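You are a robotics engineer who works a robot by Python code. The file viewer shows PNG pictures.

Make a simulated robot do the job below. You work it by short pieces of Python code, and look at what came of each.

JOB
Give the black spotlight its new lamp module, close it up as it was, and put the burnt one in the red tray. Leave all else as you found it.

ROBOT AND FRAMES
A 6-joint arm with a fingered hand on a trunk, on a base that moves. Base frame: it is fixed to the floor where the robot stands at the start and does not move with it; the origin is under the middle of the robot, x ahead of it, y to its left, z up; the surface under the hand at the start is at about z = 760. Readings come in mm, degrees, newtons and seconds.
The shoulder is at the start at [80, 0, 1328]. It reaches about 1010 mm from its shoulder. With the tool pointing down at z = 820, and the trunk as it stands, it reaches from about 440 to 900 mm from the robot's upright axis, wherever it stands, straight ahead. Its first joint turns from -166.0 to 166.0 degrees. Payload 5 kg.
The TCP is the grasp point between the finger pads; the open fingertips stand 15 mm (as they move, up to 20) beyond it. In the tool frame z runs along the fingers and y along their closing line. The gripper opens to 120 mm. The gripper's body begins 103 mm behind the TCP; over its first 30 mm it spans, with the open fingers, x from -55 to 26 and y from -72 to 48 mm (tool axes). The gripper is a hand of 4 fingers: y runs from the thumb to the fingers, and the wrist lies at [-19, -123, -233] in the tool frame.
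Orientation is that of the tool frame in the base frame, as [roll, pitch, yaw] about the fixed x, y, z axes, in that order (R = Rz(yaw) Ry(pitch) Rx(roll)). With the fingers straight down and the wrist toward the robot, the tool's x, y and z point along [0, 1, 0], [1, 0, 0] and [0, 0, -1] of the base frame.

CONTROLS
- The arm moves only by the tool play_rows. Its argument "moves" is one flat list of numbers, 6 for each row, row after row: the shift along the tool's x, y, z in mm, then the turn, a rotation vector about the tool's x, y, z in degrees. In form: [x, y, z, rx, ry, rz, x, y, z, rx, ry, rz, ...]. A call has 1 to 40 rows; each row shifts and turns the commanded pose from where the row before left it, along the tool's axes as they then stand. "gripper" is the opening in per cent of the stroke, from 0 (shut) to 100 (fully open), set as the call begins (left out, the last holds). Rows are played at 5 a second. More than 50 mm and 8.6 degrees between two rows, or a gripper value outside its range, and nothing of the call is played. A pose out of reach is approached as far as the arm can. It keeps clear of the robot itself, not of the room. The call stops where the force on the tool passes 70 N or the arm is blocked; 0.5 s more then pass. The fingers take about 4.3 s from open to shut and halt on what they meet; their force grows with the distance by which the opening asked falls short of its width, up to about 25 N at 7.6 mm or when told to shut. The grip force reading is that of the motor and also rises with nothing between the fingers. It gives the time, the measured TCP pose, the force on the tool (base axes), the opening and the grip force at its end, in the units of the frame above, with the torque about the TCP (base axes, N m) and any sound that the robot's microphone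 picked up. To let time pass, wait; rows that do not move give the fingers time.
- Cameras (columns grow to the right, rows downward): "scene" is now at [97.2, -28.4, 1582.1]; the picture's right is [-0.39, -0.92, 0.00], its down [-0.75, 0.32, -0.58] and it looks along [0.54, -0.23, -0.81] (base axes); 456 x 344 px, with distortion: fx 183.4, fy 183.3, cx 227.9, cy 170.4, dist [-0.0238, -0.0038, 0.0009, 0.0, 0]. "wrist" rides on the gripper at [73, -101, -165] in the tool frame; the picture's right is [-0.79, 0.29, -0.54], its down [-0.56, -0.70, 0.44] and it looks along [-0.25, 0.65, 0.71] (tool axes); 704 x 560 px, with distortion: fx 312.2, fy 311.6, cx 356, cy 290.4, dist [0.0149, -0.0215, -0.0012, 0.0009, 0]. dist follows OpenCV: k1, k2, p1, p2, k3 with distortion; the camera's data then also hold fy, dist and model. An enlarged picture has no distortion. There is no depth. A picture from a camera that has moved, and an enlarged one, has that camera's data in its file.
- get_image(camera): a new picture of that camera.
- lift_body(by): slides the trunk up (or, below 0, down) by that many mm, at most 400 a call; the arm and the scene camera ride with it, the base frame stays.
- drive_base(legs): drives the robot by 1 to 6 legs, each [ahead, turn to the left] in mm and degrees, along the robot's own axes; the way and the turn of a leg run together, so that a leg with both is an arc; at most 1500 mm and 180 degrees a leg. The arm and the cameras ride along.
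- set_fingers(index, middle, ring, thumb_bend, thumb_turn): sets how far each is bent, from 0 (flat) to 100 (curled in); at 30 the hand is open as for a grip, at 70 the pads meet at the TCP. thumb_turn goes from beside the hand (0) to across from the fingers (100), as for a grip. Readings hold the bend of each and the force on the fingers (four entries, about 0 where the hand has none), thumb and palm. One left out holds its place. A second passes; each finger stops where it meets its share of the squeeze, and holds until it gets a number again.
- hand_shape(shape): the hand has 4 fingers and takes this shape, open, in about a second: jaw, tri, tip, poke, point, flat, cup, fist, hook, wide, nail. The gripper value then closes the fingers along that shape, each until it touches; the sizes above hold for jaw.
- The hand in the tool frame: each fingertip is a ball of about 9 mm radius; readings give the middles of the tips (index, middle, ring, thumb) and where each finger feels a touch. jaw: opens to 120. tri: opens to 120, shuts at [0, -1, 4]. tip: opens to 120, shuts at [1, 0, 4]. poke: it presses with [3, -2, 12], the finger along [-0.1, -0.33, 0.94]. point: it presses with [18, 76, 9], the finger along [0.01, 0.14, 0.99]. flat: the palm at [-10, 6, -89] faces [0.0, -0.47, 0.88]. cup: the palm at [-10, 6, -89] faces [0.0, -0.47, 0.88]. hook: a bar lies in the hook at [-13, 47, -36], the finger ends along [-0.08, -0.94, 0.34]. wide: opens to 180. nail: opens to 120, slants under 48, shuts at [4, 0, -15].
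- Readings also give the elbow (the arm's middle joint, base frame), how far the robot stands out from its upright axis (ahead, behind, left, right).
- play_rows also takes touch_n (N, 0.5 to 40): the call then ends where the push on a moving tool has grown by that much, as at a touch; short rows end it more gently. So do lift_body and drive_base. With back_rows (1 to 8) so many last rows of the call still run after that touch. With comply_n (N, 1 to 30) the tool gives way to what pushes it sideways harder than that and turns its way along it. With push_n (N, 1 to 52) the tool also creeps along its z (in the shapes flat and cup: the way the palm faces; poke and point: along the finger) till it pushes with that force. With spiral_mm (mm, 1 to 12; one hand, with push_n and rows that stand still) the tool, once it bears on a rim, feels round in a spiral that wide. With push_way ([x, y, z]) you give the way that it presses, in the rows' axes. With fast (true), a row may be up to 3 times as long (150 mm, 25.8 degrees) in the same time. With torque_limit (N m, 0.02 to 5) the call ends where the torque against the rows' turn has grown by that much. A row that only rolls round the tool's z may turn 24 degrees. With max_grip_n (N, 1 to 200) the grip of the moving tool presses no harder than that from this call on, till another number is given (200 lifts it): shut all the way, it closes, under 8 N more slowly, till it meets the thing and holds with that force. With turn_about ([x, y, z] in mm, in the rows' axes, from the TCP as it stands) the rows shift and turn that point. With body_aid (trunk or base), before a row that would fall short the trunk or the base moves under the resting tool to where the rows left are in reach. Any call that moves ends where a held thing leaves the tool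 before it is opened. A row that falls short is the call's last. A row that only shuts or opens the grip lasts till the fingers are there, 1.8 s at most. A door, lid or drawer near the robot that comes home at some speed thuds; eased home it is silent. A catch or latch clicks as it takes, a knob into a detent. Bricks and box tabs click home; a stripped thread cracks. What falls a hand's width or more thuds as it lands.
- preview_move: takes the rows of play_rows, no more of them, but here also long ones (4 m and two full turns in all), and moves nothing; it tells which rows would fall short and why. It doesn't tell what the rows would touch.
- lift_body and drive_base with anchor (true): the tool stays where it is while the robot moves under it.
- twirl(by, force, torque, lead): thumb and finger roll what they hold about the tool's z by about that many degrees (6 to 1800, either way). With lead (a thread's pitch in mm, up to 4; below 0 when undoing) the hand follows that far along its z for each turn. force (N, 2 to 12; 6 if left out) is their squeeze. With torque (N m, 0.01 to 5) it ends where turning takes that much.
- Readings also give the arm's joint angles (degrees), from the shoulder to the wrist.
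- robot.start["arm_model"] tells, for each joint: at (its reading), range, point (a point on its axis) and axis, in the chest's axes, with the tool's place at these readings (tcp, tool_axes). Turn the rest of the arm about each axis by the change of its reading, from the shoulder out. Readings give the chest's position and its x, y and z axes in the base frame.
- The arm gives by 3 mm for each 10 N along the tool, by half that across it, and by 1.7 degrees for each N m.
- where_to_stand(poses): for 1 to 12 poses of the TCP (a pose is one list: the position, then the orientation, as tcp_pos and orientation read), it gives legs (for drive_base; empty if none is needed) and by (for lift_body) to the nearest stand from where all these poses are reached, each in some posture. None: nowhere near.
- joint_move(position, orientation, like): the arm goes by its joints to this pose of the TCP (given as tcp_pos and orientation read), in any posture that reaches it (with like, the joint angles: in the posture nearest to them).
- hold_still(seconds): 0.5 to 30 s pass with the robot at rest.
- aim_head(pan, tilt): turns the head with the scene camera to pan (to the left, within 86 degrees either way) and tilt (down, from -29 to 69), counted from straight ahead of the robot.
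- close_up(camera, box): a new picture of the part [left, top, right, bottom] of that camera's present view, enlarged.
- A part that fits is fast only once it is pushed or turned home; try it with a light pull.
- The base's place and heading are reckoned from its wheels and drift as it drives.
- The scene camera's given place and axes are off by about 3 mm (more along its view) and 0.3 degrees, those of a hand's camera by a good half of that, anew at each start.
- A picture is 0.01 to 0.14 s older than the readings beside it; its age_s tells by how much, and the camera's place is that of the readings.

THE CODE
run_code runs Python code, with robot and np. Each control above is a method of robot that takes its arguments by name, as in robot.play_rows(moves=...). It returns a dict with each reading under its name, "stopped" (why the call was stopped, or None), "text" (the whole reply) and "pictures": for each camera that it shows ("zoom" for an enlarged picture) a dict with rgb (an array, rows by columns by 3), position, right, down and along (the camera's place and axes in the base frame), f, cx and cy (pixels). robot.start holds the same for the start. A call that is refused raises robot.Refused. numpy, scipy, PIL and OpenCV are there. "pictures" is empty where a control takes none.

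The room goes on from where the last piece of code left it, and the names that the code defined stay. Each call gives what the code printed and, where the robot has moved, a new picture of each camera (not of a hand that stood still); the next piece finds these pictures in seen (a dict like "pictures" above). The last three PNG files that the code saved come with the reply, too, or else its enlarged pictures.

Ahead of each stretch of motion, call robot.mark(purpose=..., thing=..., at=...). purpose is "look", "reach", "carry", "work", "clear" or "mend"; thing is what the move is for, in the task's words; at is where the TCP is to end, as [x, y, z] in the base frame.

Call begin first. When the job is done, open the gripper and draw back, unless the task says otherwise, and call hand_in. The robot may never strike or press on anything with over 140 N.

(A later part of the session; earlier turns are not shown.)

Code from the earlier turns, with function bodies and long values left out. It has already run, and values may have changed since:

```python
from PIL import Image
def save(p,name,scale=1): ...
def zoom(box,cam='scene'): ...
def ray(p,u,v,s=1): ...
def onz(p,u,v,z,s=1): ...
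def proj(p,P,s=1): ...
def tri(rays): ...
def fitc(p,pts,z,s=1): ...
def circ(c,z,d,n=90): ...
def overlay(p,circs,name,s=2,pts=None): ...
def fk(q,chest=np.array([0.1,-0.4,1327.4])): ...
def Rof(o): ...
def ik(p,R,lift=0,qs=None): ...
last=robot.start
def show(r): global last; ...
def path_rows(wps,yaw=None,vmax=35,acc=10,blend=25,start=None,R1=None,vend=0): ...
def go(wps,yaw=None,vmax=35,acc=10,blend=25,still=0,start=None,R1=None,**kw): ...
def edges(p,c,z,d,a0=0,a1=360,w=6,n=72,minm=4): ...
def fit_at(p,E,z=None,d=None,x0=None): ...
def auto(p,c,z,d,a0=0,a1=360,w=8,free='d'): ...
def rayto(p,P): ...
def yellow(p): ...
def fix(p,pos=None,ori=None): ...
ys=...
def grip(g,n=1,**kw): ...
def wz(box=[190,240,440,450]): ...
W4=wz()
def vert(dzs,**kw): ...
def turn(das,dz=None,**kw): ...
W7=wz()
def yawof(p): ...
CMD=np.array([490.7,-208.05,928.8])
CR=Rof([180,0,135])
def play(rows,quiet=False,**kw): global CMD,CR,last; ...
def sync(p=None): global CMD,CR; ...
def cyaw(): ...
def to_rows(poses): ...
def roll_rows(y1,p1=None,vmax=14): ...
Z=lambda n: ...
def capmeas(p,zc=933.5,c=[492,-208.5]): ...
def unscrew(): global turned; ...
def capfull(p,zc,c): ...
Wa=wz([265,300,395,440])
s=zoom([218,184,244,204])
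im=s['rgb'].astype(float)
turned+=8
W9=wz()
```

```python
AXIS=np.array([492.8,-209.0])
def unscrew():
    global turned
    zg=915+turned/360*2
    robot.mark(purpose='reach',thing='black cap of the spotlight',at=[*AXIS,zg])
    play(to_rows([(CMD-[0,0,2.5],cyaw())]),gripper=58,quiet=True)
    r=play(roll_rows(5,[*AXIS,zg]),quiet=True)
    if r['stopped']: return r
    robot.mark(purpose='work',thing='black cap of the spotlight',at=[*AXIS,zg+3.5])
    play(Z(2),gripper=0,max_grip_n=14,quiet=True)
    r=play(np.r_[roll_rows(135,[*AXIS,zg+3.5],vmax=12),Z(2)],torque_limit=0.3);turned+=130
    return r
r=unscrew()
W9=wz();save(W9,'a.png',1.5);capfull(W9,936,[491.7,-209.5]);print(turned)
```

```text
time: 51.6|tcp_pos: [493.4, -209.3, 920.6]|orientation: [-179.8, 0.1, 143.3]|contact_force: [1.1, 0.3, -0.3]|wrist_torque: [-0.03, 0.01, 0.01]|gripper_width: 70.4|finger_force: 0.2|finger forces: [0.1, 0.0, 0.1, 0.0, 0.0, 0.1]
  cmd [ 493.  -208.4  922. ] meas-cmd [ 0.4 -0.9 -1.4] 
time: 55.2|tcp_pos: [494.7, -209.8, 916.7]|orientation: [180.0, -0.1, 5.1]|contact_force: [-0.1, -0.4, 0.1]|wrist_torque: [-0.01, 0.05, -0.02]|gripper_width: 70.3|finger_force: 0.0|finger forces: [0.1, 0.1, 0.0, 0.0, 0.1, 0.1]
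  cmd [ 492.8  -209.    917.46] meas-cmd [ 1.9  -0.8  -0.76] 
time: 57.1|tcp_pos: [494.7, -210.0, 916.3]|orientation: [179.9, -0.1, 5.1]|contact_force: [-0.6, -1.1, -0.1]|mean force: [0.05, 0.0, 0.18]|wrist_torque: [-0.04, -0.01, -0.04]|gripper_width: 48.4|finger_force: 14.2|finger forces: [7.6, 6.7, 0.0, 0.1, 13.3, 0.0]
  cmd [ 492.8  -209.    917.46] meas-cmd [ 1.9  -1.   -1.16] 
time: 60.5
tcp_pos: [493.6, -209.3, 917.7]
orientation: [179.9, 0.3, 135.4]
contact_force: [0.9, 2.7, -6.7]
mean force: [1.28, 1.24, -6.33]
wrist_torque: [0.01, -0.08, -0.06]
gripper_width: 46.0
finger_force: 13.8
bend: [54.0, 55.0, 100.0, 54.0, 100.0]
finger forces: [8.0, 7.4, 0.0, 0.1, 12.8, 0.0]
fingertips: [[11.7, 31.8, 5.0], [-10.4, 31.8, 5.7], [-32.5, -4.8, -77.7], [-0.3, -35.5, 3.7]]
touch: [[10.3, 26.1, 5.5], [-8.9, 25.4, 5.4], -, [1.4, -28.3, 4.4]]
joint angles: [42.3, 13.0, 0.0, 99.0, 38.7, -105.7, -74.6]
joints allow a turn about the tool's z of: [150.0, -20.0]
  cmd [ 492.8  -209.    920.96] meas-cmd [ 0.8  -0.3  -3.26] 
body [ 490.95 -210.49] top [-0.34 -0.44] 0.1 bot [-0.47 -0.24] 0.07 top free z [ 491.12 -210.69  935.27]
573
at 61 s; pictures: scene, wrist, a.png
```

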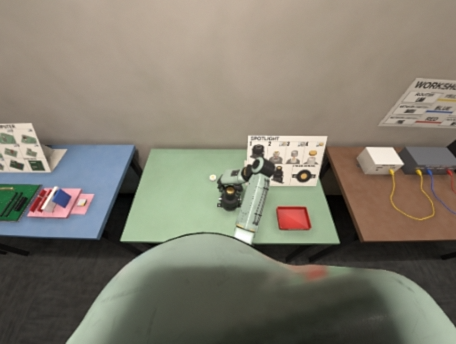

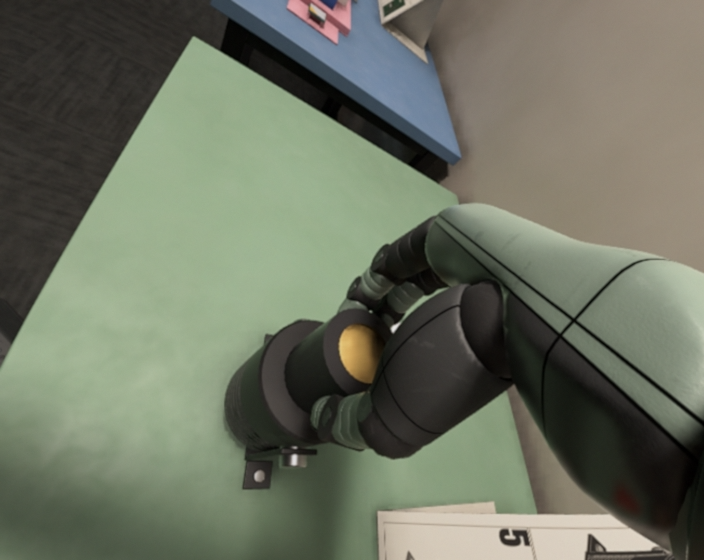

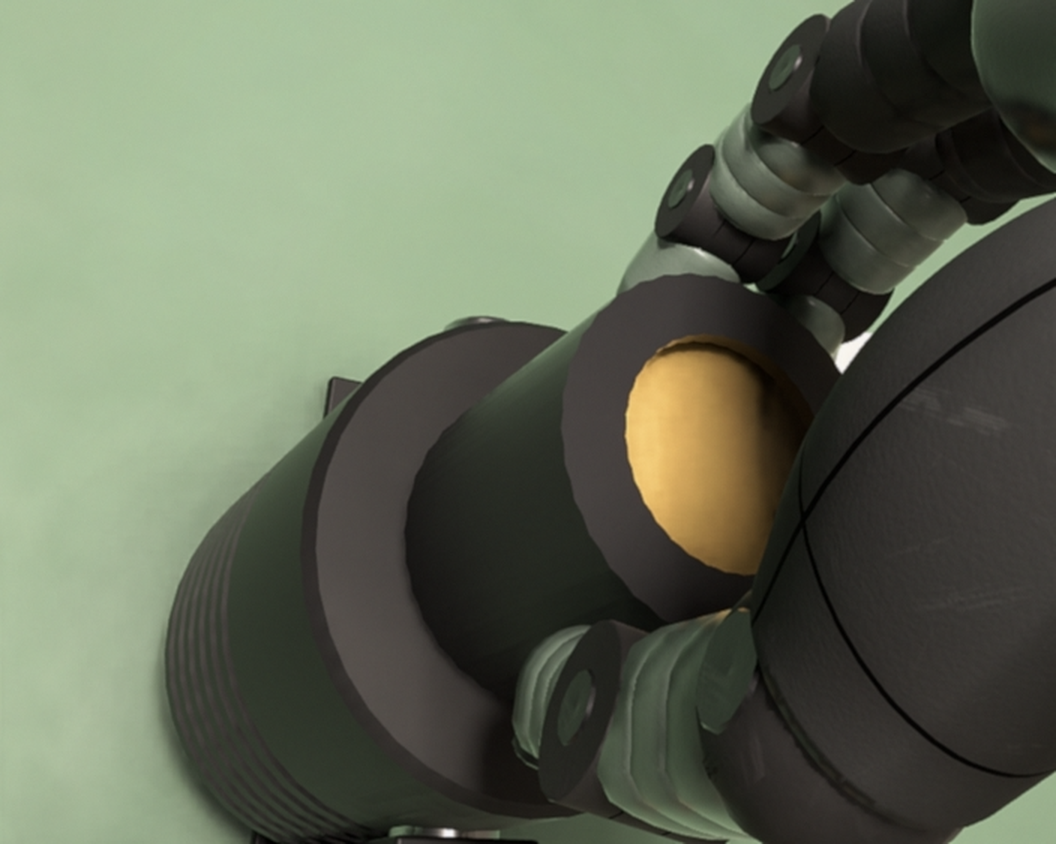

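```python
zg=918
robot.mark(purpose='reach',thing='black cap of the spotlight',at=[*AXIS,zg])
play(Z(1),gripper=58,quiet=True)
Wb=wz();capfull(Wb,936,[491.3,-210])
r=play(roll_rows(5,[*AXIS,zg]),quiet=True)
Wc=wz();capfull(Wc,936,[493.5,-208.3])
robot.mark(purpose='work',thing='black cap of the spotlight',at=[*AXIS,zg+6])
play(Z(2),gripper=0,max_grip_n=14,quiet=True)
ys=np.r_[9,np.linspace(16,131,15),135]
r=play(np.r_[to_rows([([*AXIS,zg+2+3.5*(y-5)/130],y) for y in ys]),Z(2)],torque_limit=0.3);turned+=130
W9=wz();save(W9,'a.png',1.5);capfull(W9,937,[491.7,-209.5]);print(turned)
```

```text
time: 62.9|tcp_pos: [494.3, -209.1, 916.9]|orientation: [180.0, 0.4, 135.1]|contact_force: [-0.1, 0.1, -0.2]|mean force: [0.12, 0.41, 0.05]|wrist_torque: [-0.02, 0.01, -0.01]|gripper_width: 70.7|finger_force: 0.0|finger forces: [0.1, 0.0, 0.0, 0.1, 0.0, 0.1]
  cmd [ 492.8  -209.    920.96] meas-cmd [ 1.5  -0.1  -4.06] 
body [ 491.67 -210.43] top [-0.36 -0.38] 0.12 bot [-0.5  -0.25] 0.07 top free z [ 492.16 -210.39  934.78]
time: 65.8|tcp_pos: [494.1, -208.7, 918.3]|orientation: [179.8, 0.0, 5.2]|contact_force: [0.8, 0.9, -0.3]|wrist_torque: [-0.02, 0.0, -0.01]|gripper_width: 70.7|finger_force: 0.1|finger forces: [0.0, 0.0, 0.0, 0.1, 0.0, 0.0]
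  cmd [ 492.8 -209.   918. ] meas-cmd [1.3 0.3 0.3] 
Traceback (most recent call last):
  File "code25", line 6, in <module>
    Wc=wz();capfull(Wc,936,[493.5,-208.3])
            ~~~~~~~^^^^^^^^^^^^^^^^^^^^^^^
  File "code22", line 3, in capfull
    b=auto(p,c,876.5,86.2,80+y,185+y,w=4);Eb=edges(p,*b[:3],80+y,185+y,w=3)
  File "code8", line 25, in auto
    if free=='d': x,e,n=fit_at(p,E,z=z,x0=[*c,d]);c=x[:2];d=x[2]
                        ~~~~~~^^^^^^^^^^^^^^^^^^^
  File "code8", line 16, in fit_at
    Rr=[ray(p,*e) for e in E];o=Rr[0][0];Dd=np.array([r[1] for r in Rr])
                                ~~^^^
IndexError: list index out of range
at 66 s; pictures: scene, wrist, 073_zoom.png, 075_zoom.png
```

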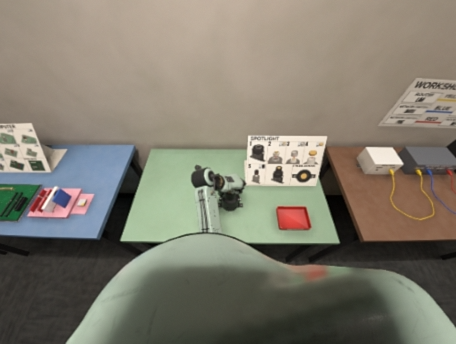

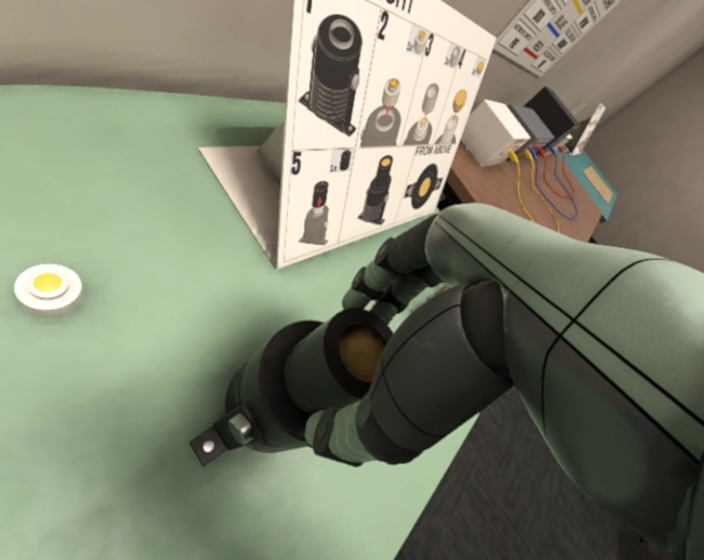

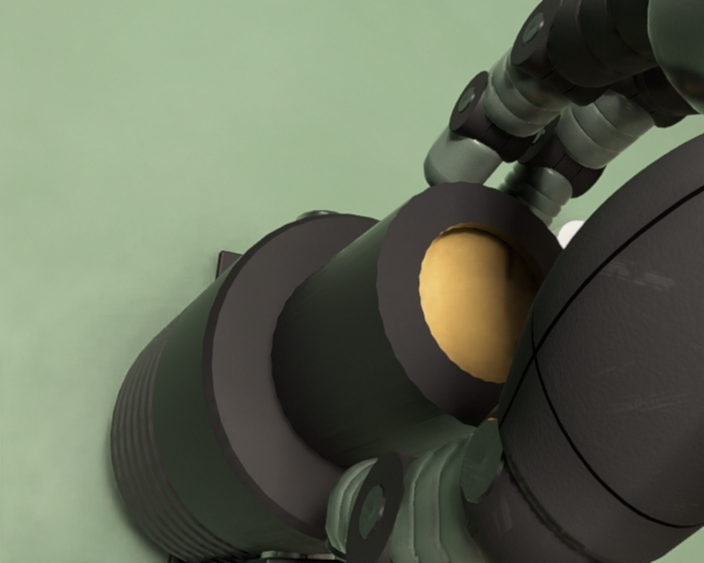

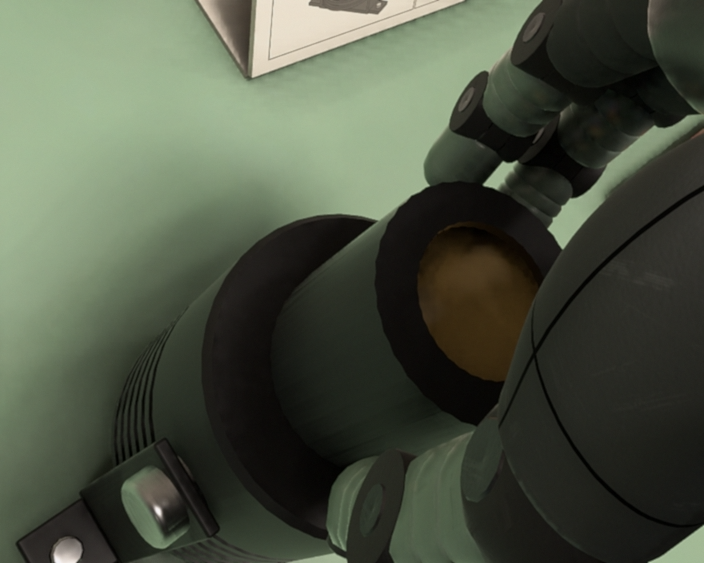

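```python
robot.mark(purpose='work',thing='black cap of the spotlight',at=[*AXIS,zg+6])
play(Z(2),gripper=0,max_grip_n=14,quiet=True)
ys=np.r_[9,np.linspace(16,131,15),135]
r=play(np.r_[to_rows([([*AXIS,zg+2+4*(y-5)/130],y) for y in ys]),Z(2)],torque_limit=0.3);turned+=130
W9=wz();save(W9,'a.png',1.5);print(turned)
try: capfull(W9,937,[491.7,-209.5])
except Exception as e: print(e)
```

```text
time: 67.7|tcp_pos: [494.4, -209.2, 917.8]|orientation: [179.9, 0.2, 5.1]|contact_force: [0.9, -2.6, -0.6]|mean force: [0.25, -0.75, 0.01]|wrist_torque: [0.04, 0.01, 0.01]|gripper_width: 47.8|finger_force: 14.3|finger forces: [6.9, 7.7, 0.1, 0.0, 13.1, 0.0]
  cmd [ 492.8 -209.   918. ] meas-cmd [ 1.6 -0.2 -0.2] 
time: 71.8
tcp_pos: [494.3, -209.6, 920.3]
orientation: [-180.0, -0.1, 135.2]
contact_force: [0.5, 2.6, -13.3]
mean force: [-1.08, 1.57, -12.53]
wrist_torque: [0.05, -0.03, -0.06]
gripper_width: 45.6
finger_force: 14.2
bend: [54.0, 54.0, 100.0, 55.0, 100.0]
finger forces: [6.5, 8.1, 0.0, 0.0, 11.9, 0.0]
fingertips: [[10.9, 32.1, 4.7], [-11.6, 32.0, 5.4], [-32.8, -4.8, -77.5], [0.6, -35.6, 4.1]]
touch: [[9.4, 25.9, 4.4], [-10.2, 26.5, 5.2], -, [-0.8, -28.7, 4.4]]
joint angles: [42.3, 13.2, 0.0, 99.1, 38.8, -106.1, -74.2]
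joints allow a turn about the tool's z of: [150.0, -10.0]
  cmd [ 492.8 -209.   924. ] meas-cmd [ 1.5 -0.6 -3.7] 
703
body [ 491.7  -210.84] top [-0.24 -0.46] 0.09 bot [-0.66 -0.37] 0.13 top free z [ 491.55 -211.26  936.87]
at 72 s; pictures: scene, wrist, a.png
```

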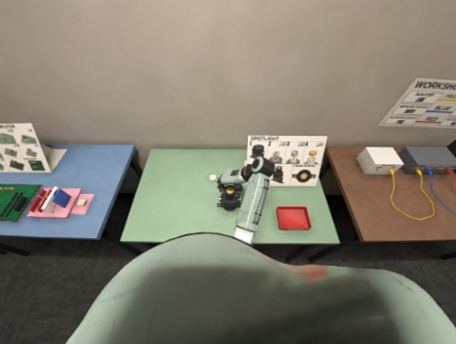

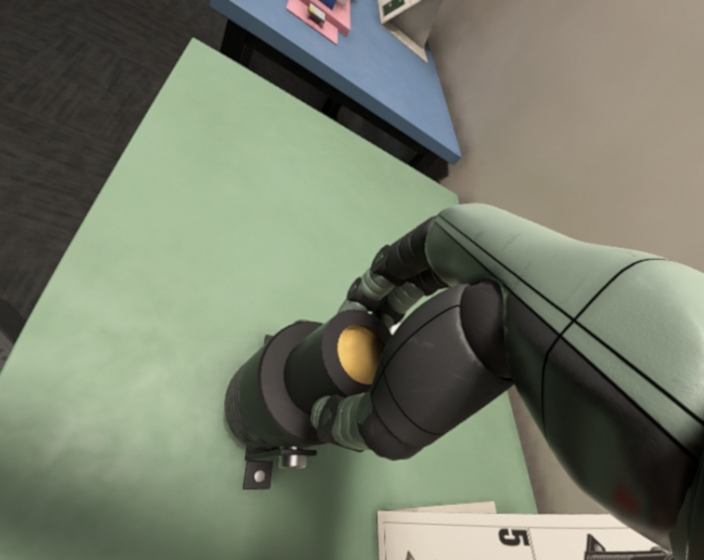

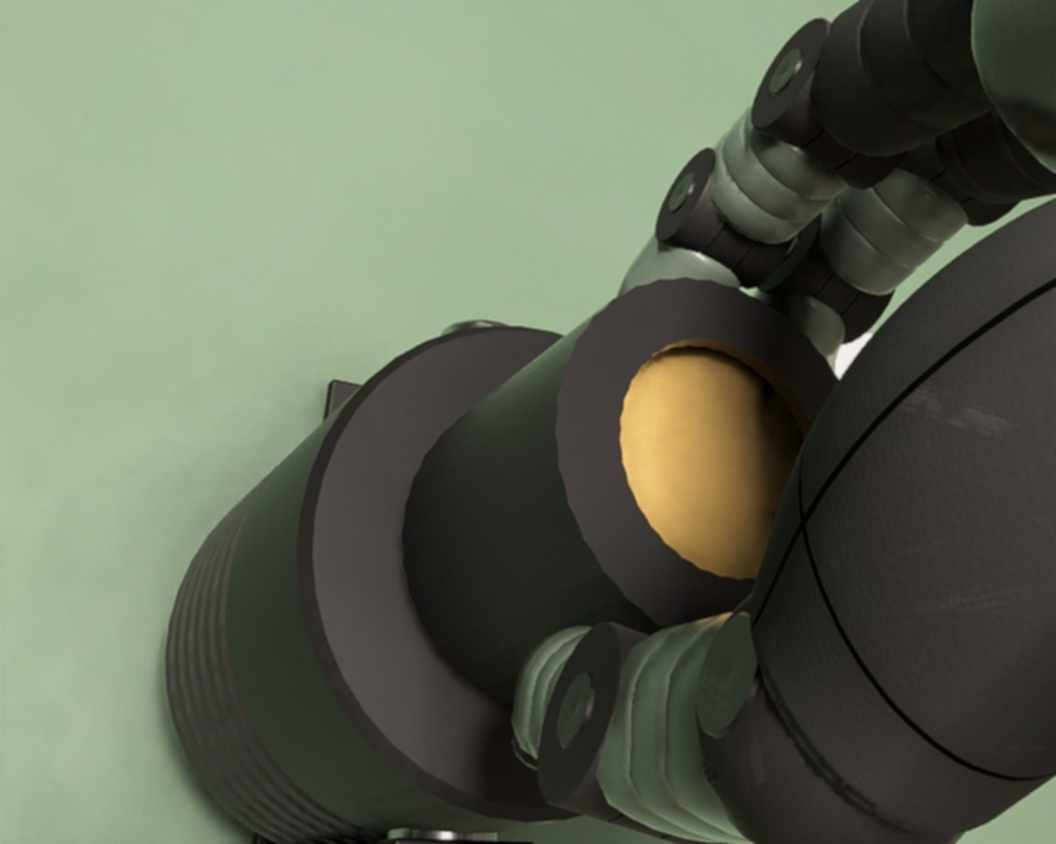

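```python
def unscrew():
    global turned
    zg=914.8+turned/360*2
    robot.mark(purpose='reach',thing='black cap of the spotlight',at=[*AXIS,zg])
    play(to_rows([(CMD-[0,0,2],cyaw())]),gripper=58,quiet=True)
    r=play(roll_rows(5,[*AXIS,zg]),quiet=True)
    if r['stopped']: return r
    robot.mark(purpose='work',thing='black cap of the spotlight',at=[*AXIS,zg+5])
    play(Z(2),gripper=0,max_grip_n=14,quiet=True)
    ys=np.r_[9,np.linspace(16,131,15),135]
    r=play(np.r_[to_rows([([*AXIS,zg+1.5+3.5*(y-5)/130],y) for y in ys]),Z(2)],torque_limit=0.3);turned+=130
    return r
r=unscrew()
W9=wz();save(W9,'a.png',1.5);print(turned)
try: capfull(W9,937.5,[491.7,-210])
except Exception as e: print(e)
```

```text
time: 72.6|tcp_pos: [493.4, -209.7, 922.0]|orientation: [-180.0, 0.1, 135.1]|contact_force: [1.2, -0.1, 0.5]|wrist_torque: [0.02, -0.02, 0.0]|gripper_width: 50.7|finger_force: 0.1|finger forces: [0.2, 0.2, 0.0, 0.1, 0.3, 0.1]
  cmd [ 492.8 -209.   922. ] meas-cmd [ 0.6 -0.7  0. ] 
time: 75.4|tcp_pos: [492.8, -209.1, 919.1]|orientation: [179.6, 0.1, 5.0]|contact_force: [-0.5, 0.2, -0.6]|wrist_torque: [0.01, -0.01, -0.02]|gripper_width: 69.9|finger_force: 0.0|finger forces: [0.0, 0.0, 0.0, 0.0, 0.0, 0.0]
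  cmd [ 492.8  -209.    918.71] meas-cmd [ 0.   -0.1   0.39] 
time: 77.3|tcp_pos: [493.1, -209.4, 919.1]|orientation: [179.7, 0.2, 5.2]|contact_force: [-0.7, -0.3, -0.3]|mean force: [0.07, -0.59, 0.03]|wrist_torque: [-0.03, 0.03, -0.03]|gripper_width: 47.7|finger_force: 13.8|finger forces: [6.9, 6.5, 0.0, 0.1, 13.3, 0.1]
  cmd [ 492.8  -209.    918.71] meas-cmd [ 0.3  -0.4   0.39] 
time: 81.3
tcp_pos: [494.6, -209.0, 920.5]
orientation: [180.0, 0.3, 135.1]
contact_force: [0.6, 0.0, -9.8]
mean force: [0.36, -0.01, -9.84]
wrist_torque: [0.05, -0.01, 0.02]
gripper_width: 46.4
finger_force: 13.3
bend: [54.0, 54.0, 100.0, 54.0, 100.0]
finger forces: [6.4, 6.5, 0.0, 0.0, 12.1, 0.0]
fingertips: [[11.5, 33.3, 4.9], [-10.8, 33.5, 5.0], [-32.2, -5.0, -78.0], [0.3, -36.0, 4.3]]
touch: [[8.3, 26.3, 5.0], [-7.7, 26.8, 4.8], -, [1.4, -28.0, 3.3]]
joint angles: [42.3, 13.1, 0.0, 99.4, 38.8, -106.0, -74.1]
joints allow a turn about the tool's z of: [150.0, -20.0]
  cmd [ 492.8  -209.    923.71] meas-cmd [ 1.8   0.   -3.21] 
833
body [ 491.72 -210.4 ] top [-0.57 -0.5 ] 0.14 bot [-1.36 -0.97] 0.23 top free z [ 492.37 -210.31  935.73]
at 81 s; pictures: scene, wrist, a.png
```

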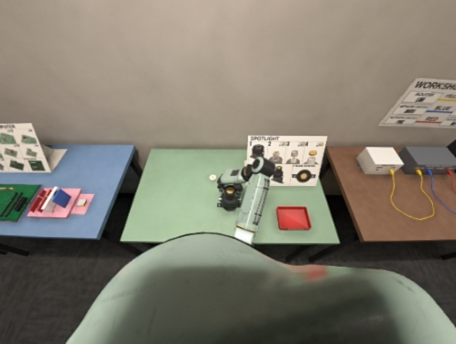

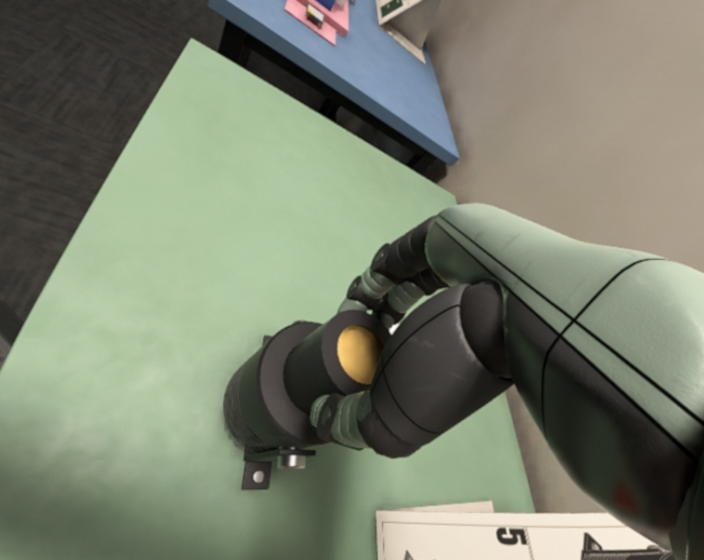

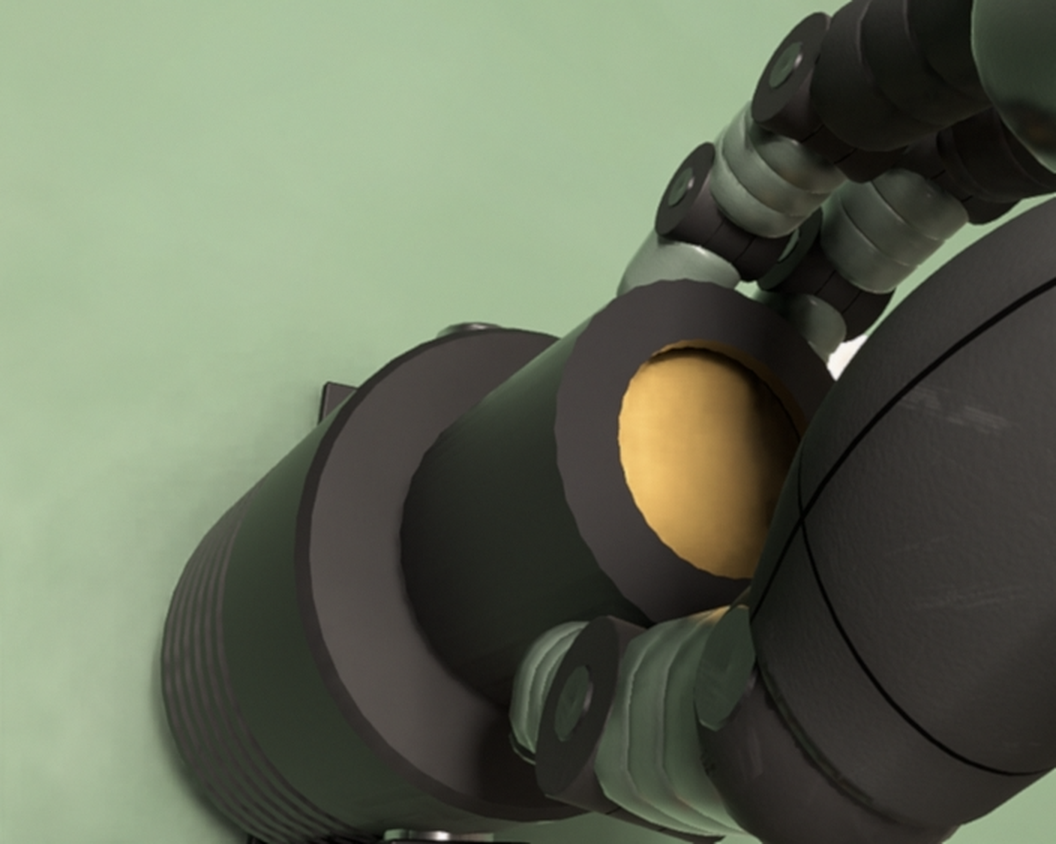

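```python
def unscrew(y0=-10,y1=138):
    global turned
    zg=915.5+turned/360*1.5
    robot.mark(purpose='reach',thing='black cap of the spotlight',at=[*AXIS,zg])
    play(np.r_[to_rows([(CMD-[0,0,2],cyaw())]),Z(1)],gripper=58,quiet=True)
    r=play(roll_rows(y0,[*AXIS,zg]),quiet=True)
    if r['stopped']: return r
    robot.mark(purpose='work',thing='black cap of the spotlight',at=[*AXIS,zg+4.5])
    play(Z(2),gripper=0,max_grip_n=14,quiet=True)
    ys=np.r_[y0+4,np.linspace(y0+11,y1-4,int(np.ceil((y1-y0-15)/8.4))+1),y1]
    r=play(np.r_[to_rows([([*AXIS,zg+1.5+3*(y-y0)/(y1-y0)],y) for y in ys]),Z(2)],torque_limit=0.3);turned+=y1-y0
    return r
r=unscrew()
W9=wz();print(turned)
try: capfull(W9,937.5,[491.7,-210])
except Exception as e: print(e)
def gsave(p,name,s=1.5,g=.6):
    im=p['rgb'].astype(float);Image.fromarray((255*(im/255)**g).astype('uint8')).resize((int(im.shape[1]*s),int(im.shape[0]*s)),Image.LANCZOS).save(name)
gsave(wz([265,300,395,440]),'a.png')
```

```text
time: 82.2|tcp_pos: [494.9, -209.4, 922.1]|orientation: [180.0, 0.3, 135.1]|contact_force: [0.2, -0.2, -0.3]|wrist_torque: [-0.02, 0.0, -0.04]|gripper_width: 51.8|finger_force: 0.1|finger forces: [0.0, 0.0, 0.0, 0.0, 0.0, 0.0]
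  cmd [ 492.8  -209.    921.71] meas-cmd [ 2.1  -0.4   0.39] 
time: 85.2|tcp_pos: [493.6, -208.7, 918.5]|orientation: [179.9, 0.0, -10.3]|contact_force: [0.1, -0.6, 0.0]|wrist_torque: [0.06, 0.01, -0.03]|gripper_width: 72.1|finger_force: 0.0|finger forces: [0.0, 0.0, 0.0, 0.0, 0.1, 0.0]
  cmd [ 492.8  -209.    918.97] meas-cmd [ 0.8   0.3  -0.47] 
time: 87.2|tcp_pos: [493.7, -208.8, 918.4]|orientation: [179.9, 0.0, -10.0]|contact_force: [0.8, 0.2, 1.0]|mean force: [0.14, -0.65, 0.32]|wrist_torque: [0.05, -0.03, -0.06]|gripper_width: 48.8|finger_force: 14.6|finger forces: [6.9, 7.3, 0.1, 0.0, 13.3, 0.0]
  cmd [ 492.8  -209.    918.97] meas-cmd [ 0.9   0.2  -0.57] 
time: 91.5
tcp_pos: [493.9, -208.2, 921.2]
orientation: [-179.9, 0.2, 138.2]
contact_force: [-2.2, 1.2, -11.1]
mean force: [-2.0, 1.48, -10.64]
wrist_torque: [0.03, -0.05, -0.01]
gripper_width: 46.7
finger_force: 14.0
bend: [55.0, 54.0, 100.0, 54.0, 100.0]
finger forces: [6.2, 6.8, 0.0, 0.0, 12.8, 0.0]
fingertips: [[11.8, 31.7, 5.2], [-10.9, 32.7, 4.7], [-33.1, -5.1, -78.6], [1.0, -36.0, 3.5]]
touch: [[9.0, 25.6, 5.5], [-10.3, 26.0, 5.0], -, [0.3, -28.6, 3.6]]
joint angles: [42.0, 14.0, 0.0, 98.2, 39.0, -107.5, -76.6]
joints allow a turn about the tool's z of: [160.0, -10.0]
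  cmd [ 492.8  -209.    923.47] meas-cmd [ 1.1   0.8  -2.27] 
981
body [ 491.12 -209.77] top [ 0.01 -0.4 ] 0.11 bot [-1.23 -1.04] 0.22 top free z [ 491.52 -209.95  936.91]
at 92 s; pictures: scene, wrist, a.png
```

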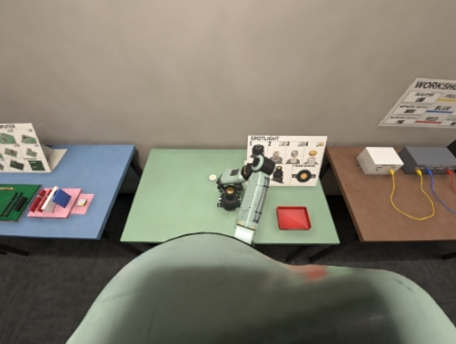

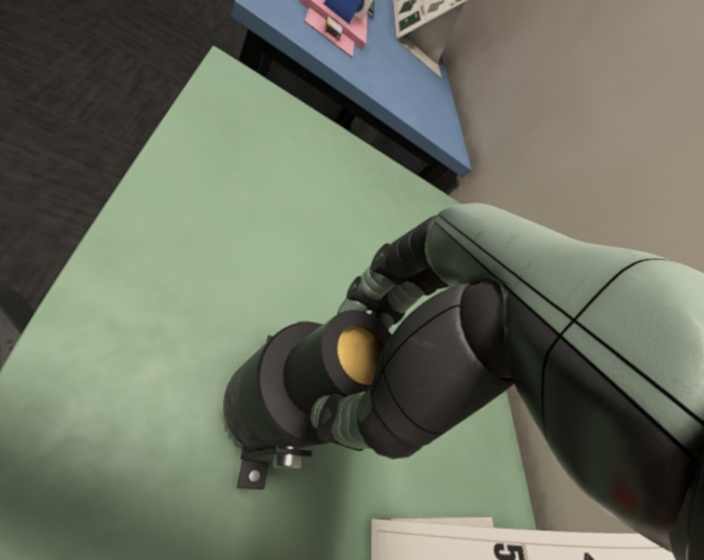

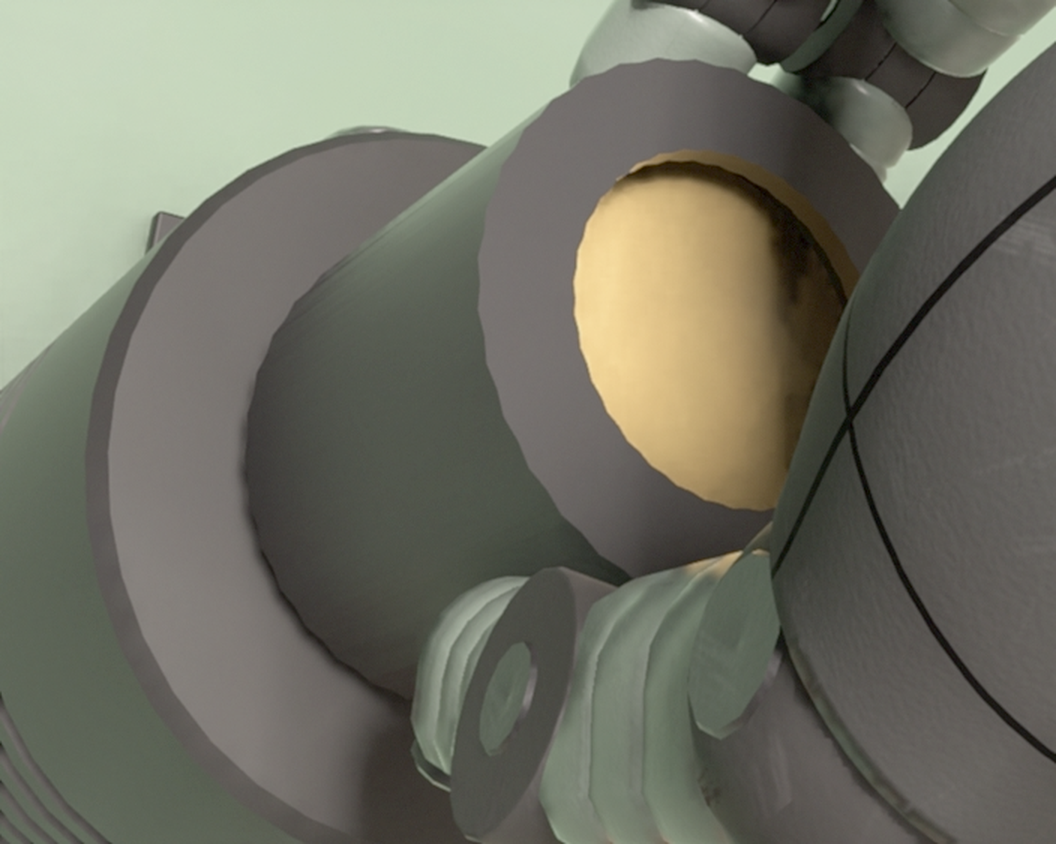

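```python
r=unscrew(-10,135)
W9=wz();print(turned)
try: capfull(W9,938.2,[491.5,-210])
except Exception as e: print(e)
gsave(wz([265,300,395,440]),'a.png')
```

```text
time: 92.5|tcp_pos: [494.7, -209.1, 922.9]|orientation: [-179.9, 0.4, 138.1]|contact_force: [-0.8, -0.7, 0.1]|wrist_torque: [0.0, 0.01, -0.02]|gripper_width: 57.2|finger_force: 0.0|finger forces: [0.0, 0.0, 0.0, 0.0, 0.0, 0.0]
  cmd [ 492.8  -209.    921.47] meas-cmd [ 1.9  -0.1   1.43] 
time: 95.5|tcp_pos: [492.1, -208.5, 920.8]|orientation: [179.8, -0.3, -9.9]|contact_force: [0.1, 0.0, -0.6]|wrist_torque: [0.02, 0.01, 0.02]|gripper_width: 72.3|finger_force: 0.1|finger forces: [0.1, 0.1, 0.0, 0.1, 0.0, 0.0]
  cmd [ 492.8  -209.    919.59] meas-cmd [-0.7   0.5   1.21] 
time: 97.6|tcp_pos: [494.4, -209.7, 920.9]|orientation: [179.9, 0.0, -9.8]|contact_force: [0.3, -2.5, 0.2]|mean force: [-0.03, -0.9, 0.15]|wrist_torque: [-0.03, 0.04, -0.02]|gripper_width: 46.6|finger_force: 14.4|finger forces: [7.1, 8.3, 0.0, 0.1, 13.4, 0.0]
  cmd [ 492.8  -209.    919.59] meas-cmd [ 1.6  -0.7   1.31] 
time: 102.0
tcp_pos: [493.4, -208.4, 925.5]
orientation: [179.8, 0.1, 135.0]
contact_force: [-0.1, -0.2, -1.2]
mean force: [0.04, -0.43, -0.67]
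wrist_torque: [-0.01, 0.01, 0.01]
gripper_width: 46.4
finger_force: 14.3
bend: [55.0, 55.0, 100.0, 53.0, 100.0]
finger forces: [6.8, 7.3, 0.0, 0.0, 14.4, 0.0]
fingertips: [[11.7, 31.6, 5.1], [-11.5, 32.7, 5.4], [-32.7, -5.2, -76.5], [0.3, -35.8, 4.2]]
touch: [[8.9, 24.7, 4.8], [-10.3, 26.3, 4.4], -, [-0.2, -29.0, 3.8]]
joint angles: [42.3, 13.4, 0.0, 99.6, 39.1, -106.6, -73.8]
joints allow a turn about the tool's z of: [150.0, -10.0]
  cmd [ 492.8  -209.    924.09] meas-cmd [0.6  0.6  1.41] 
1126
body [ 491.34 -209.75] top [2.56 0.52] 0.25 bot [0.68 0.03] 0.12 top free z [ 490.89 -210.61  942.23]
at 102 s; pictures: scene, wrist, a.png
```

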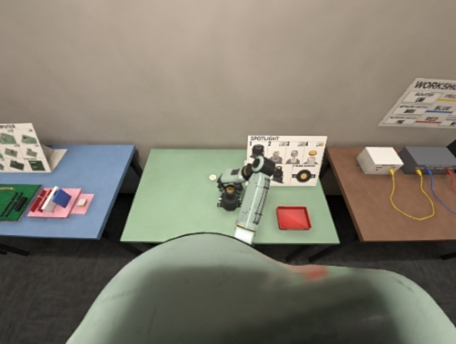

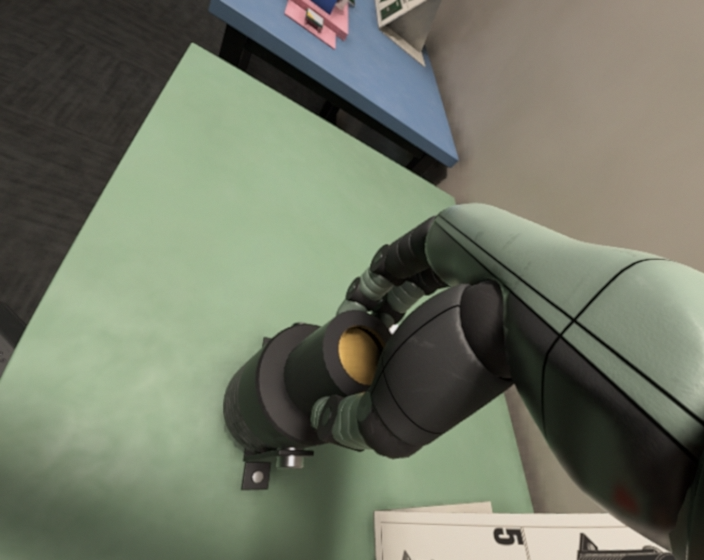

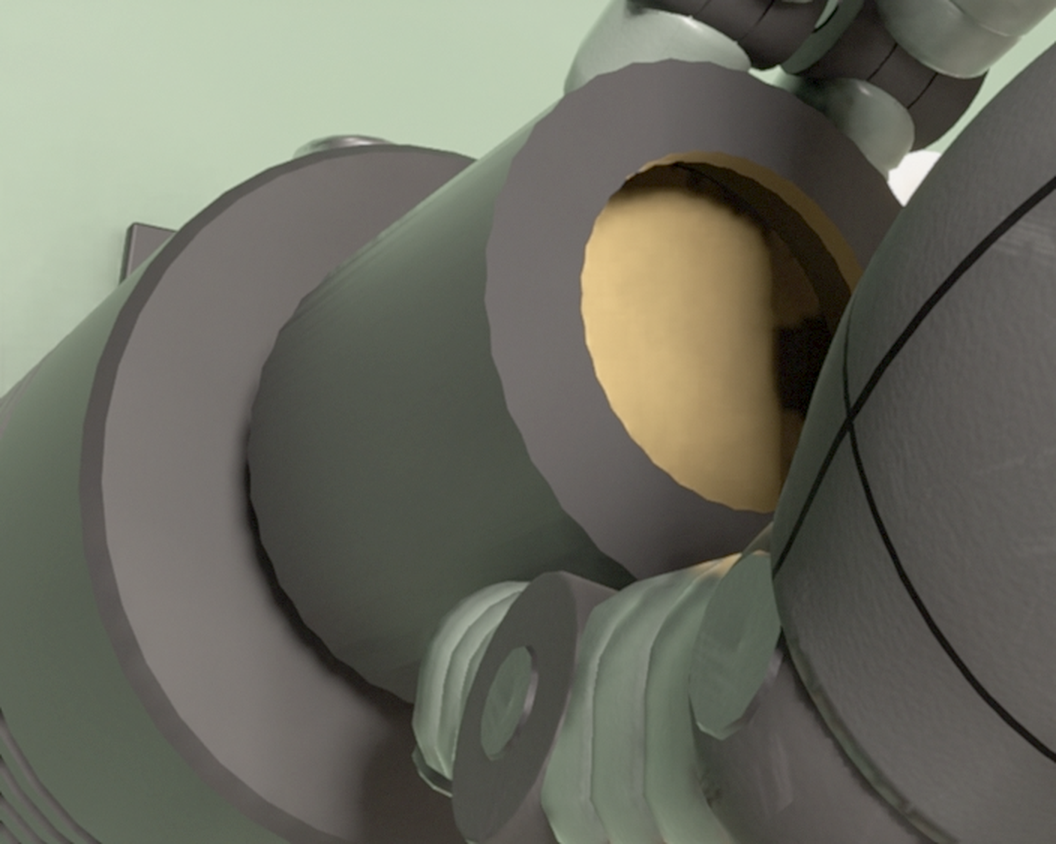

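```python
def plan(wps,yaws=None,vmax=35,acc=9,blend=25,slow=None,vend=0):
    # yaws: one per waypoint; slow: (length at start, speed, length at end, speed)
    P=[CMD.copy()]+[np.array(w,float) for w in wps]
    if yaws is None: yaws=[cyaw()]*len(wps)
    D=[P[0]];key=[0]
    for i in range(1,len(P)-1):
        a,b,c=P[i-1],P[i],P[i+1];bl=blend[i-1] if hasattr(blend,'__len__') else blend
        b1,b2=bl if hasattr(bl,'__len__') else (bl,bl)
        la,lc=np.linalg.norm(a-b),np.linalg.norm(c-b)
        s=b+(a-b)/la*min(b1,la*(.95 if i==1 else .5));e=b+(c-b)/lc*min(b2,lc*(.95 if i==len(P)-2 else .5))
        key.append(len(D)+7);D+=[(1-t)**2*s+2*t*(1-t)*b+t*t*e for t in np.linspace(0,1,15)]
    key.append(len(D));D.append(P[-1]);D=np.array(D);S=np.r_[0,np.cumsum(np.linalg.norm(np.diff(D,axis=0),axis=1))];L=S[-1]
    ss=np.linspace(0,L,801);sm=(ss[1:]+ss[:-1])/2
    v=np.minimum(vmax,np.minimum(np.sqrt(2*acc*sm),np.sqrt(vend**2+2*acc*(L-sm))))
    if slow:
        v=np.minimum(v,np.sqrt(slow[1]**2+2*acc*np.maximum(0,sm-slow[0])));v=np.minimum(v,np.sqrt(slow[3]**2+2*acc*np.maximum(0,L-sm-slow[2])))
    Y=np.interp(ss,S[key],[cyaw()]+list(yaws));v=np.minimum(v,7.5/np.maximum(1e-6,abs(np.diff(Y)/np.diff(ss))))
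    T=np.r_[0,np.cumsum(np.diff(ss)/v)];n=int(np.ceil(T[-1]));sk=np.interp(np.linspace(0,T[-1],n+1),T,ss)
    return to_rows([([np.interp(s,S,D[:,k]) for k in range(3)],float(np.interp(s,ss,Y))) for s in sk[1:]])
CAPPARK=np.array([565.,10])
rows=plan([[492.8,-209.2,1000],[*CAPPARK,930],[*CAPPARK,811]],[120,100,100],blend=[(18,50),(90,70)],slow=(50,12,5,8))
print(len(rows),robot.preview_move(moves=[float(x) for x in rows.ravel()])['text'])
robot.mark(purpose='carry',thing='black cap of the spotlight',at=[*CAPPARK,802])
r=play(rows)
W=wz();save(W,'a.png',1.5)
S2=zoom([212,178,248,212]);save(S2,'b.png',2.5)
```

```text
18 every row is in reach
fingertips at the last pose, as now bent (base frame): [[594.0, 27.0, 807.0], [599.0, 5.0, 807.0], [567.0, -23.0, 889.0], [530.0, 4.0, 808.0]]
time: 106.0
tcp_pos: [565.3, 11.1, 811.7]
orientation: [179.8, 0.0, 100.3]
contact_force: [0.0, 1.0, -1.6]
wrist_torque: [0.02, 0.03, 0.01]
gripper_width: 46.3
finger_force: 13.4
bend: [55.0, 55.0, 100.0, 53.0, 100.0]
finger forces: [6.5, 7.5, 0.0, 0.1, 14.1, 0.0]
fingertips: [[11.7, 31.6, 5.1], [-11.5, 32.7, 5.4], [-32.7, -5.2, -76.5], [0.2, -36.8, 3.5]]
touch: [[8.8, 25.3, 4.5], [-9.6, 24.5, 5.9], -, [-0.7, -30.6, 4.3]]
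joint angles: [4.8, -1.6, 0.0, 98.9, 10.3, -61.4, -17.1]
joints allow a turn about the tool's z of: [140.0, -160.0]
  cmd [565.  10. 811.] meas-cmd [0.3 1.1 0.7]
at 106 s; pictures: scene, wrist, a.png, b.png
```

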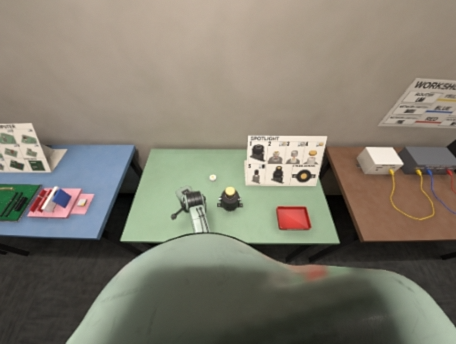

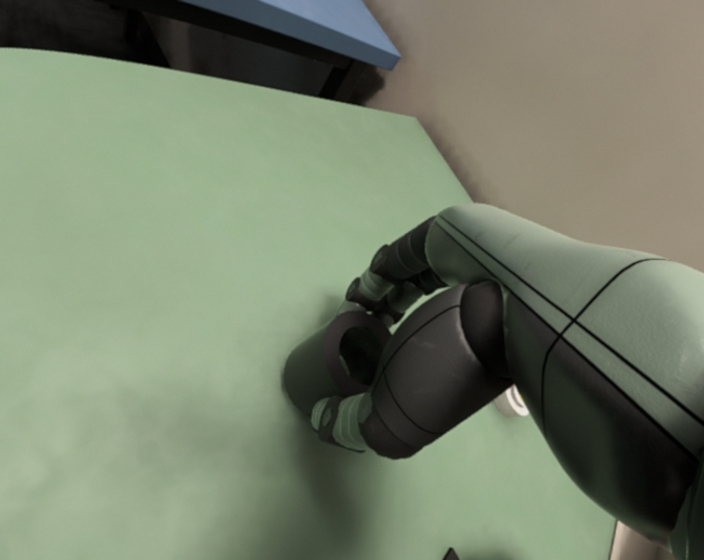

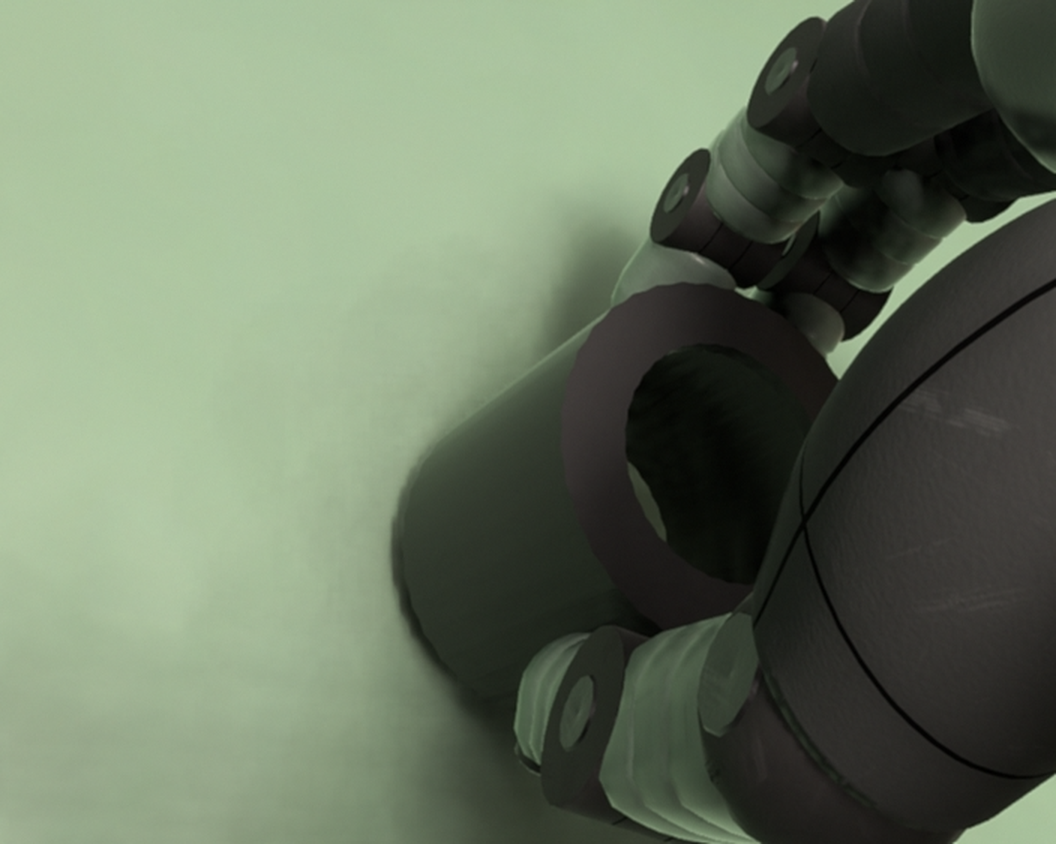

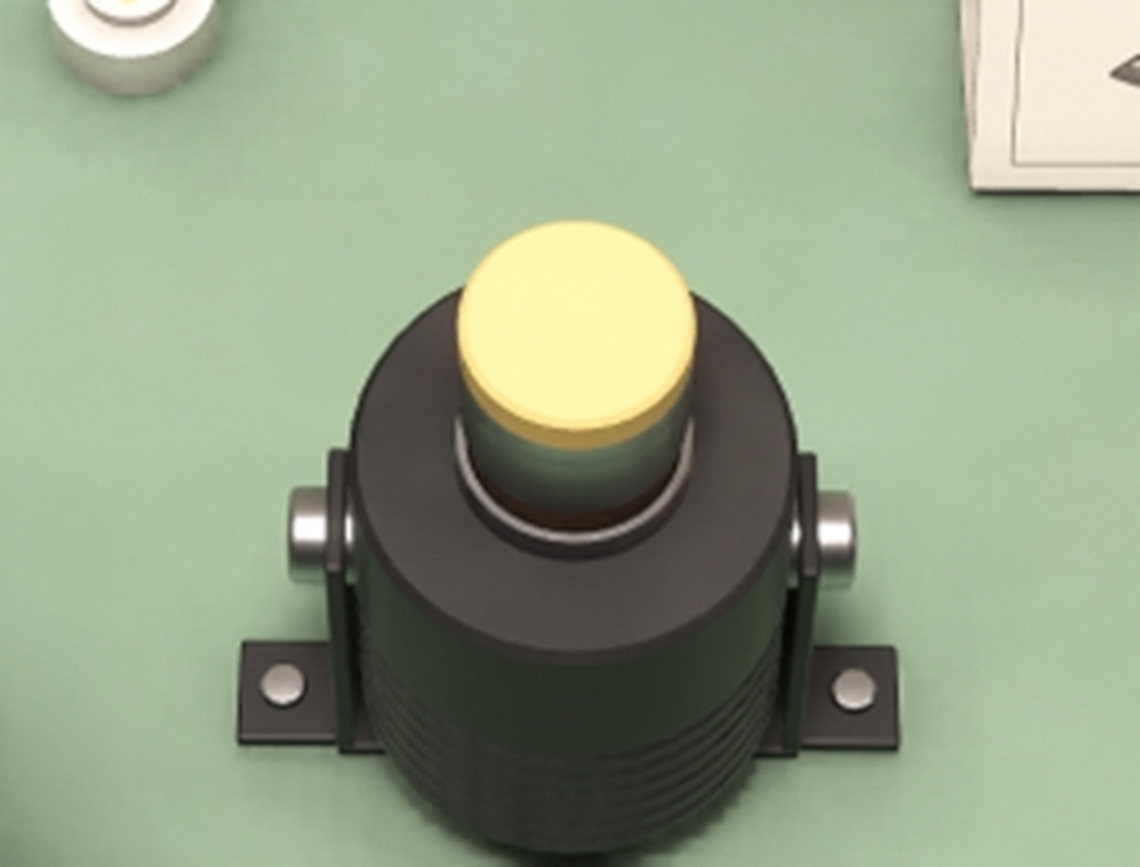

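```python
def down(n,step,**kw):
    return play(to_rows([(CMD-[0,0,step*(i+1)],CR) for i in range(n)]),**kw)
r=down(9,1.7,touch_n=2.5)
```

```text
time: 108.2
tcp_pos: [567.5, 10.1, 801.7]
orientation: [179.8, 0.1, 100.3]
contact_force: [0.6, 0.3, -0.1]
wrist_torque: [-0.01, 0.01, -0.01]
gripper_width: 46.3
finger_force: 14.3
shape: tri
bend: [55.0, 55.0, 100.0, 53.0, 100.0]
finger forces: [6.8, 7.8, 0.0, 0.0, 14.4, 0.1]
fingertips: [[11.7, 31.6, 5.1], [-11.5, 32.7, 5.4], [-32.7, -5.2, -76.5], [0.2, -36.8, 3.5]]
touch: [[9.1, 25.4, 5.7], [-9.7, 24.7, 5.0], -, [-0.9, -29.5, 3.6]]
joint angles: [4.8, -1.5, 0.0, 97.1, 10.4, -59.8, -17.4]
elbow: [111.2, -3.3, 1041.9]
joints allow a turn about the tool's z of: [170.0, -160.0]
trunk travel left (down, up): [-727.0, 113.0]
robot x, y, heading: [1.6, -2.1, 0.1]
stands out: [645.0, 296.0, 338.0, 338.0]
chest position: [-0.4, -0.7, 1447.9]
chest axes: [[1.0, 0.0, 0.0001], [0.0, 1.0, 0.0], [-0.0001, 0.0, 1.0]]
head pan, tilt: [-22.9, 54.3]
stopped in row 8: the force on the tool changed by as much as was asked; the commanded pose now lies on the row's line, as far along as the tool got
  cmd [565.   10.  795.7] meas-cmd [2.5 0.1 6. ] STOPPED
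at 108 s; pictures: scene, wrist
```

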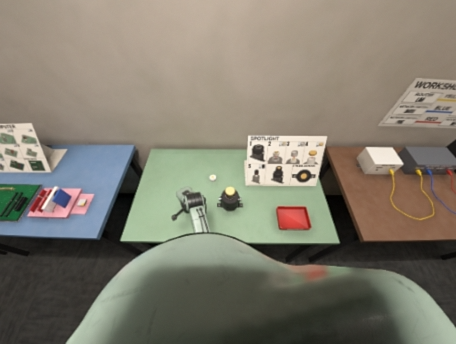

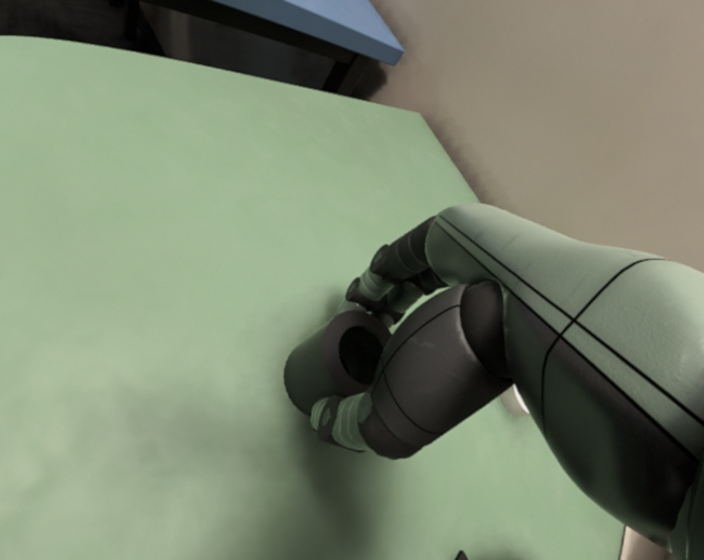

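```python
CMD=np.array([565,10,801.5])
robot.mark(purpose='clear',thing='black cap of the spotlight',at=[565,10,860])
play(Z(3),gripper=60,quiet=True)
Wcap=wz();print(auto(Wcap,[566,10],817.7,57.6,-20,160,w=10))
robot.mark(purpose='reach',thing='reflector ring with the lens',at=[491.5,-208.7,960])
if last['gripper_width']>65:
    r=play(plan([[565,10,985],[491.5,-208.7,985],[491.5,-208.7,960]],[100,100,100],blend=[(125,100),(50,22)]))
    W10=wz([230,300,400,460]);gsave(W10,'a.png',2,.7)
```

```text
time: 109.9|tcp_pos: [567.5, 10.2, 801.5]|orientation: [179.7, 0.0, 100.3]|contact_force: [-0.7, -0.2, 0.3]|mean force: [-0.24, 0.08, 0.18]|wrist_torque: [0.0, 0.02, 0.0]|gripper_width: 72.7|finger_force: 0.1|finger forces: [0.1, 0.0, 0.0, 0.0, 0.0, 0.0]
  cmd [565.   10.  801.5] meas-cmd [2.5 0.2 0. ] 
(array([564.25,   9.51]), 817.7, 57.89, 0.069, 51)
time: 113.2
tcp_pos: [492.4, -208.1, 959.9]
orientation: [179.9, 0.1, 99.8]
contact_force: [0.7, 0.0, -0.4]
wrist_torque: [0.01, -0.02, 0.03]
gripper_width: 72.8
finger_force: 0.1
bend: [46.0, 46.0, 95.0, 46.0, 100.0]
finger forces: [0.0, 0.0, 0.0, 0.1, 0.0, 0.0]
fingertips: [[10.7, 45.1, 5.1], [-11.6, 44.8, 4.2], [-33.2, -7.2, -65.5], [0.4, -45.8, 3.7]]
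joint angles: [40.2, 5.3, 0.0, 116.5, 27.6, -95.2, -40.9]
joints allow a turn about the tool's z of: [110.0, -40.0]
  cmd [ 491.5 -208.7  960. ] meas-cmd [ 0.9  0.6 -0.1]
at 113 s; pictures: scene, wrist, a.png
```

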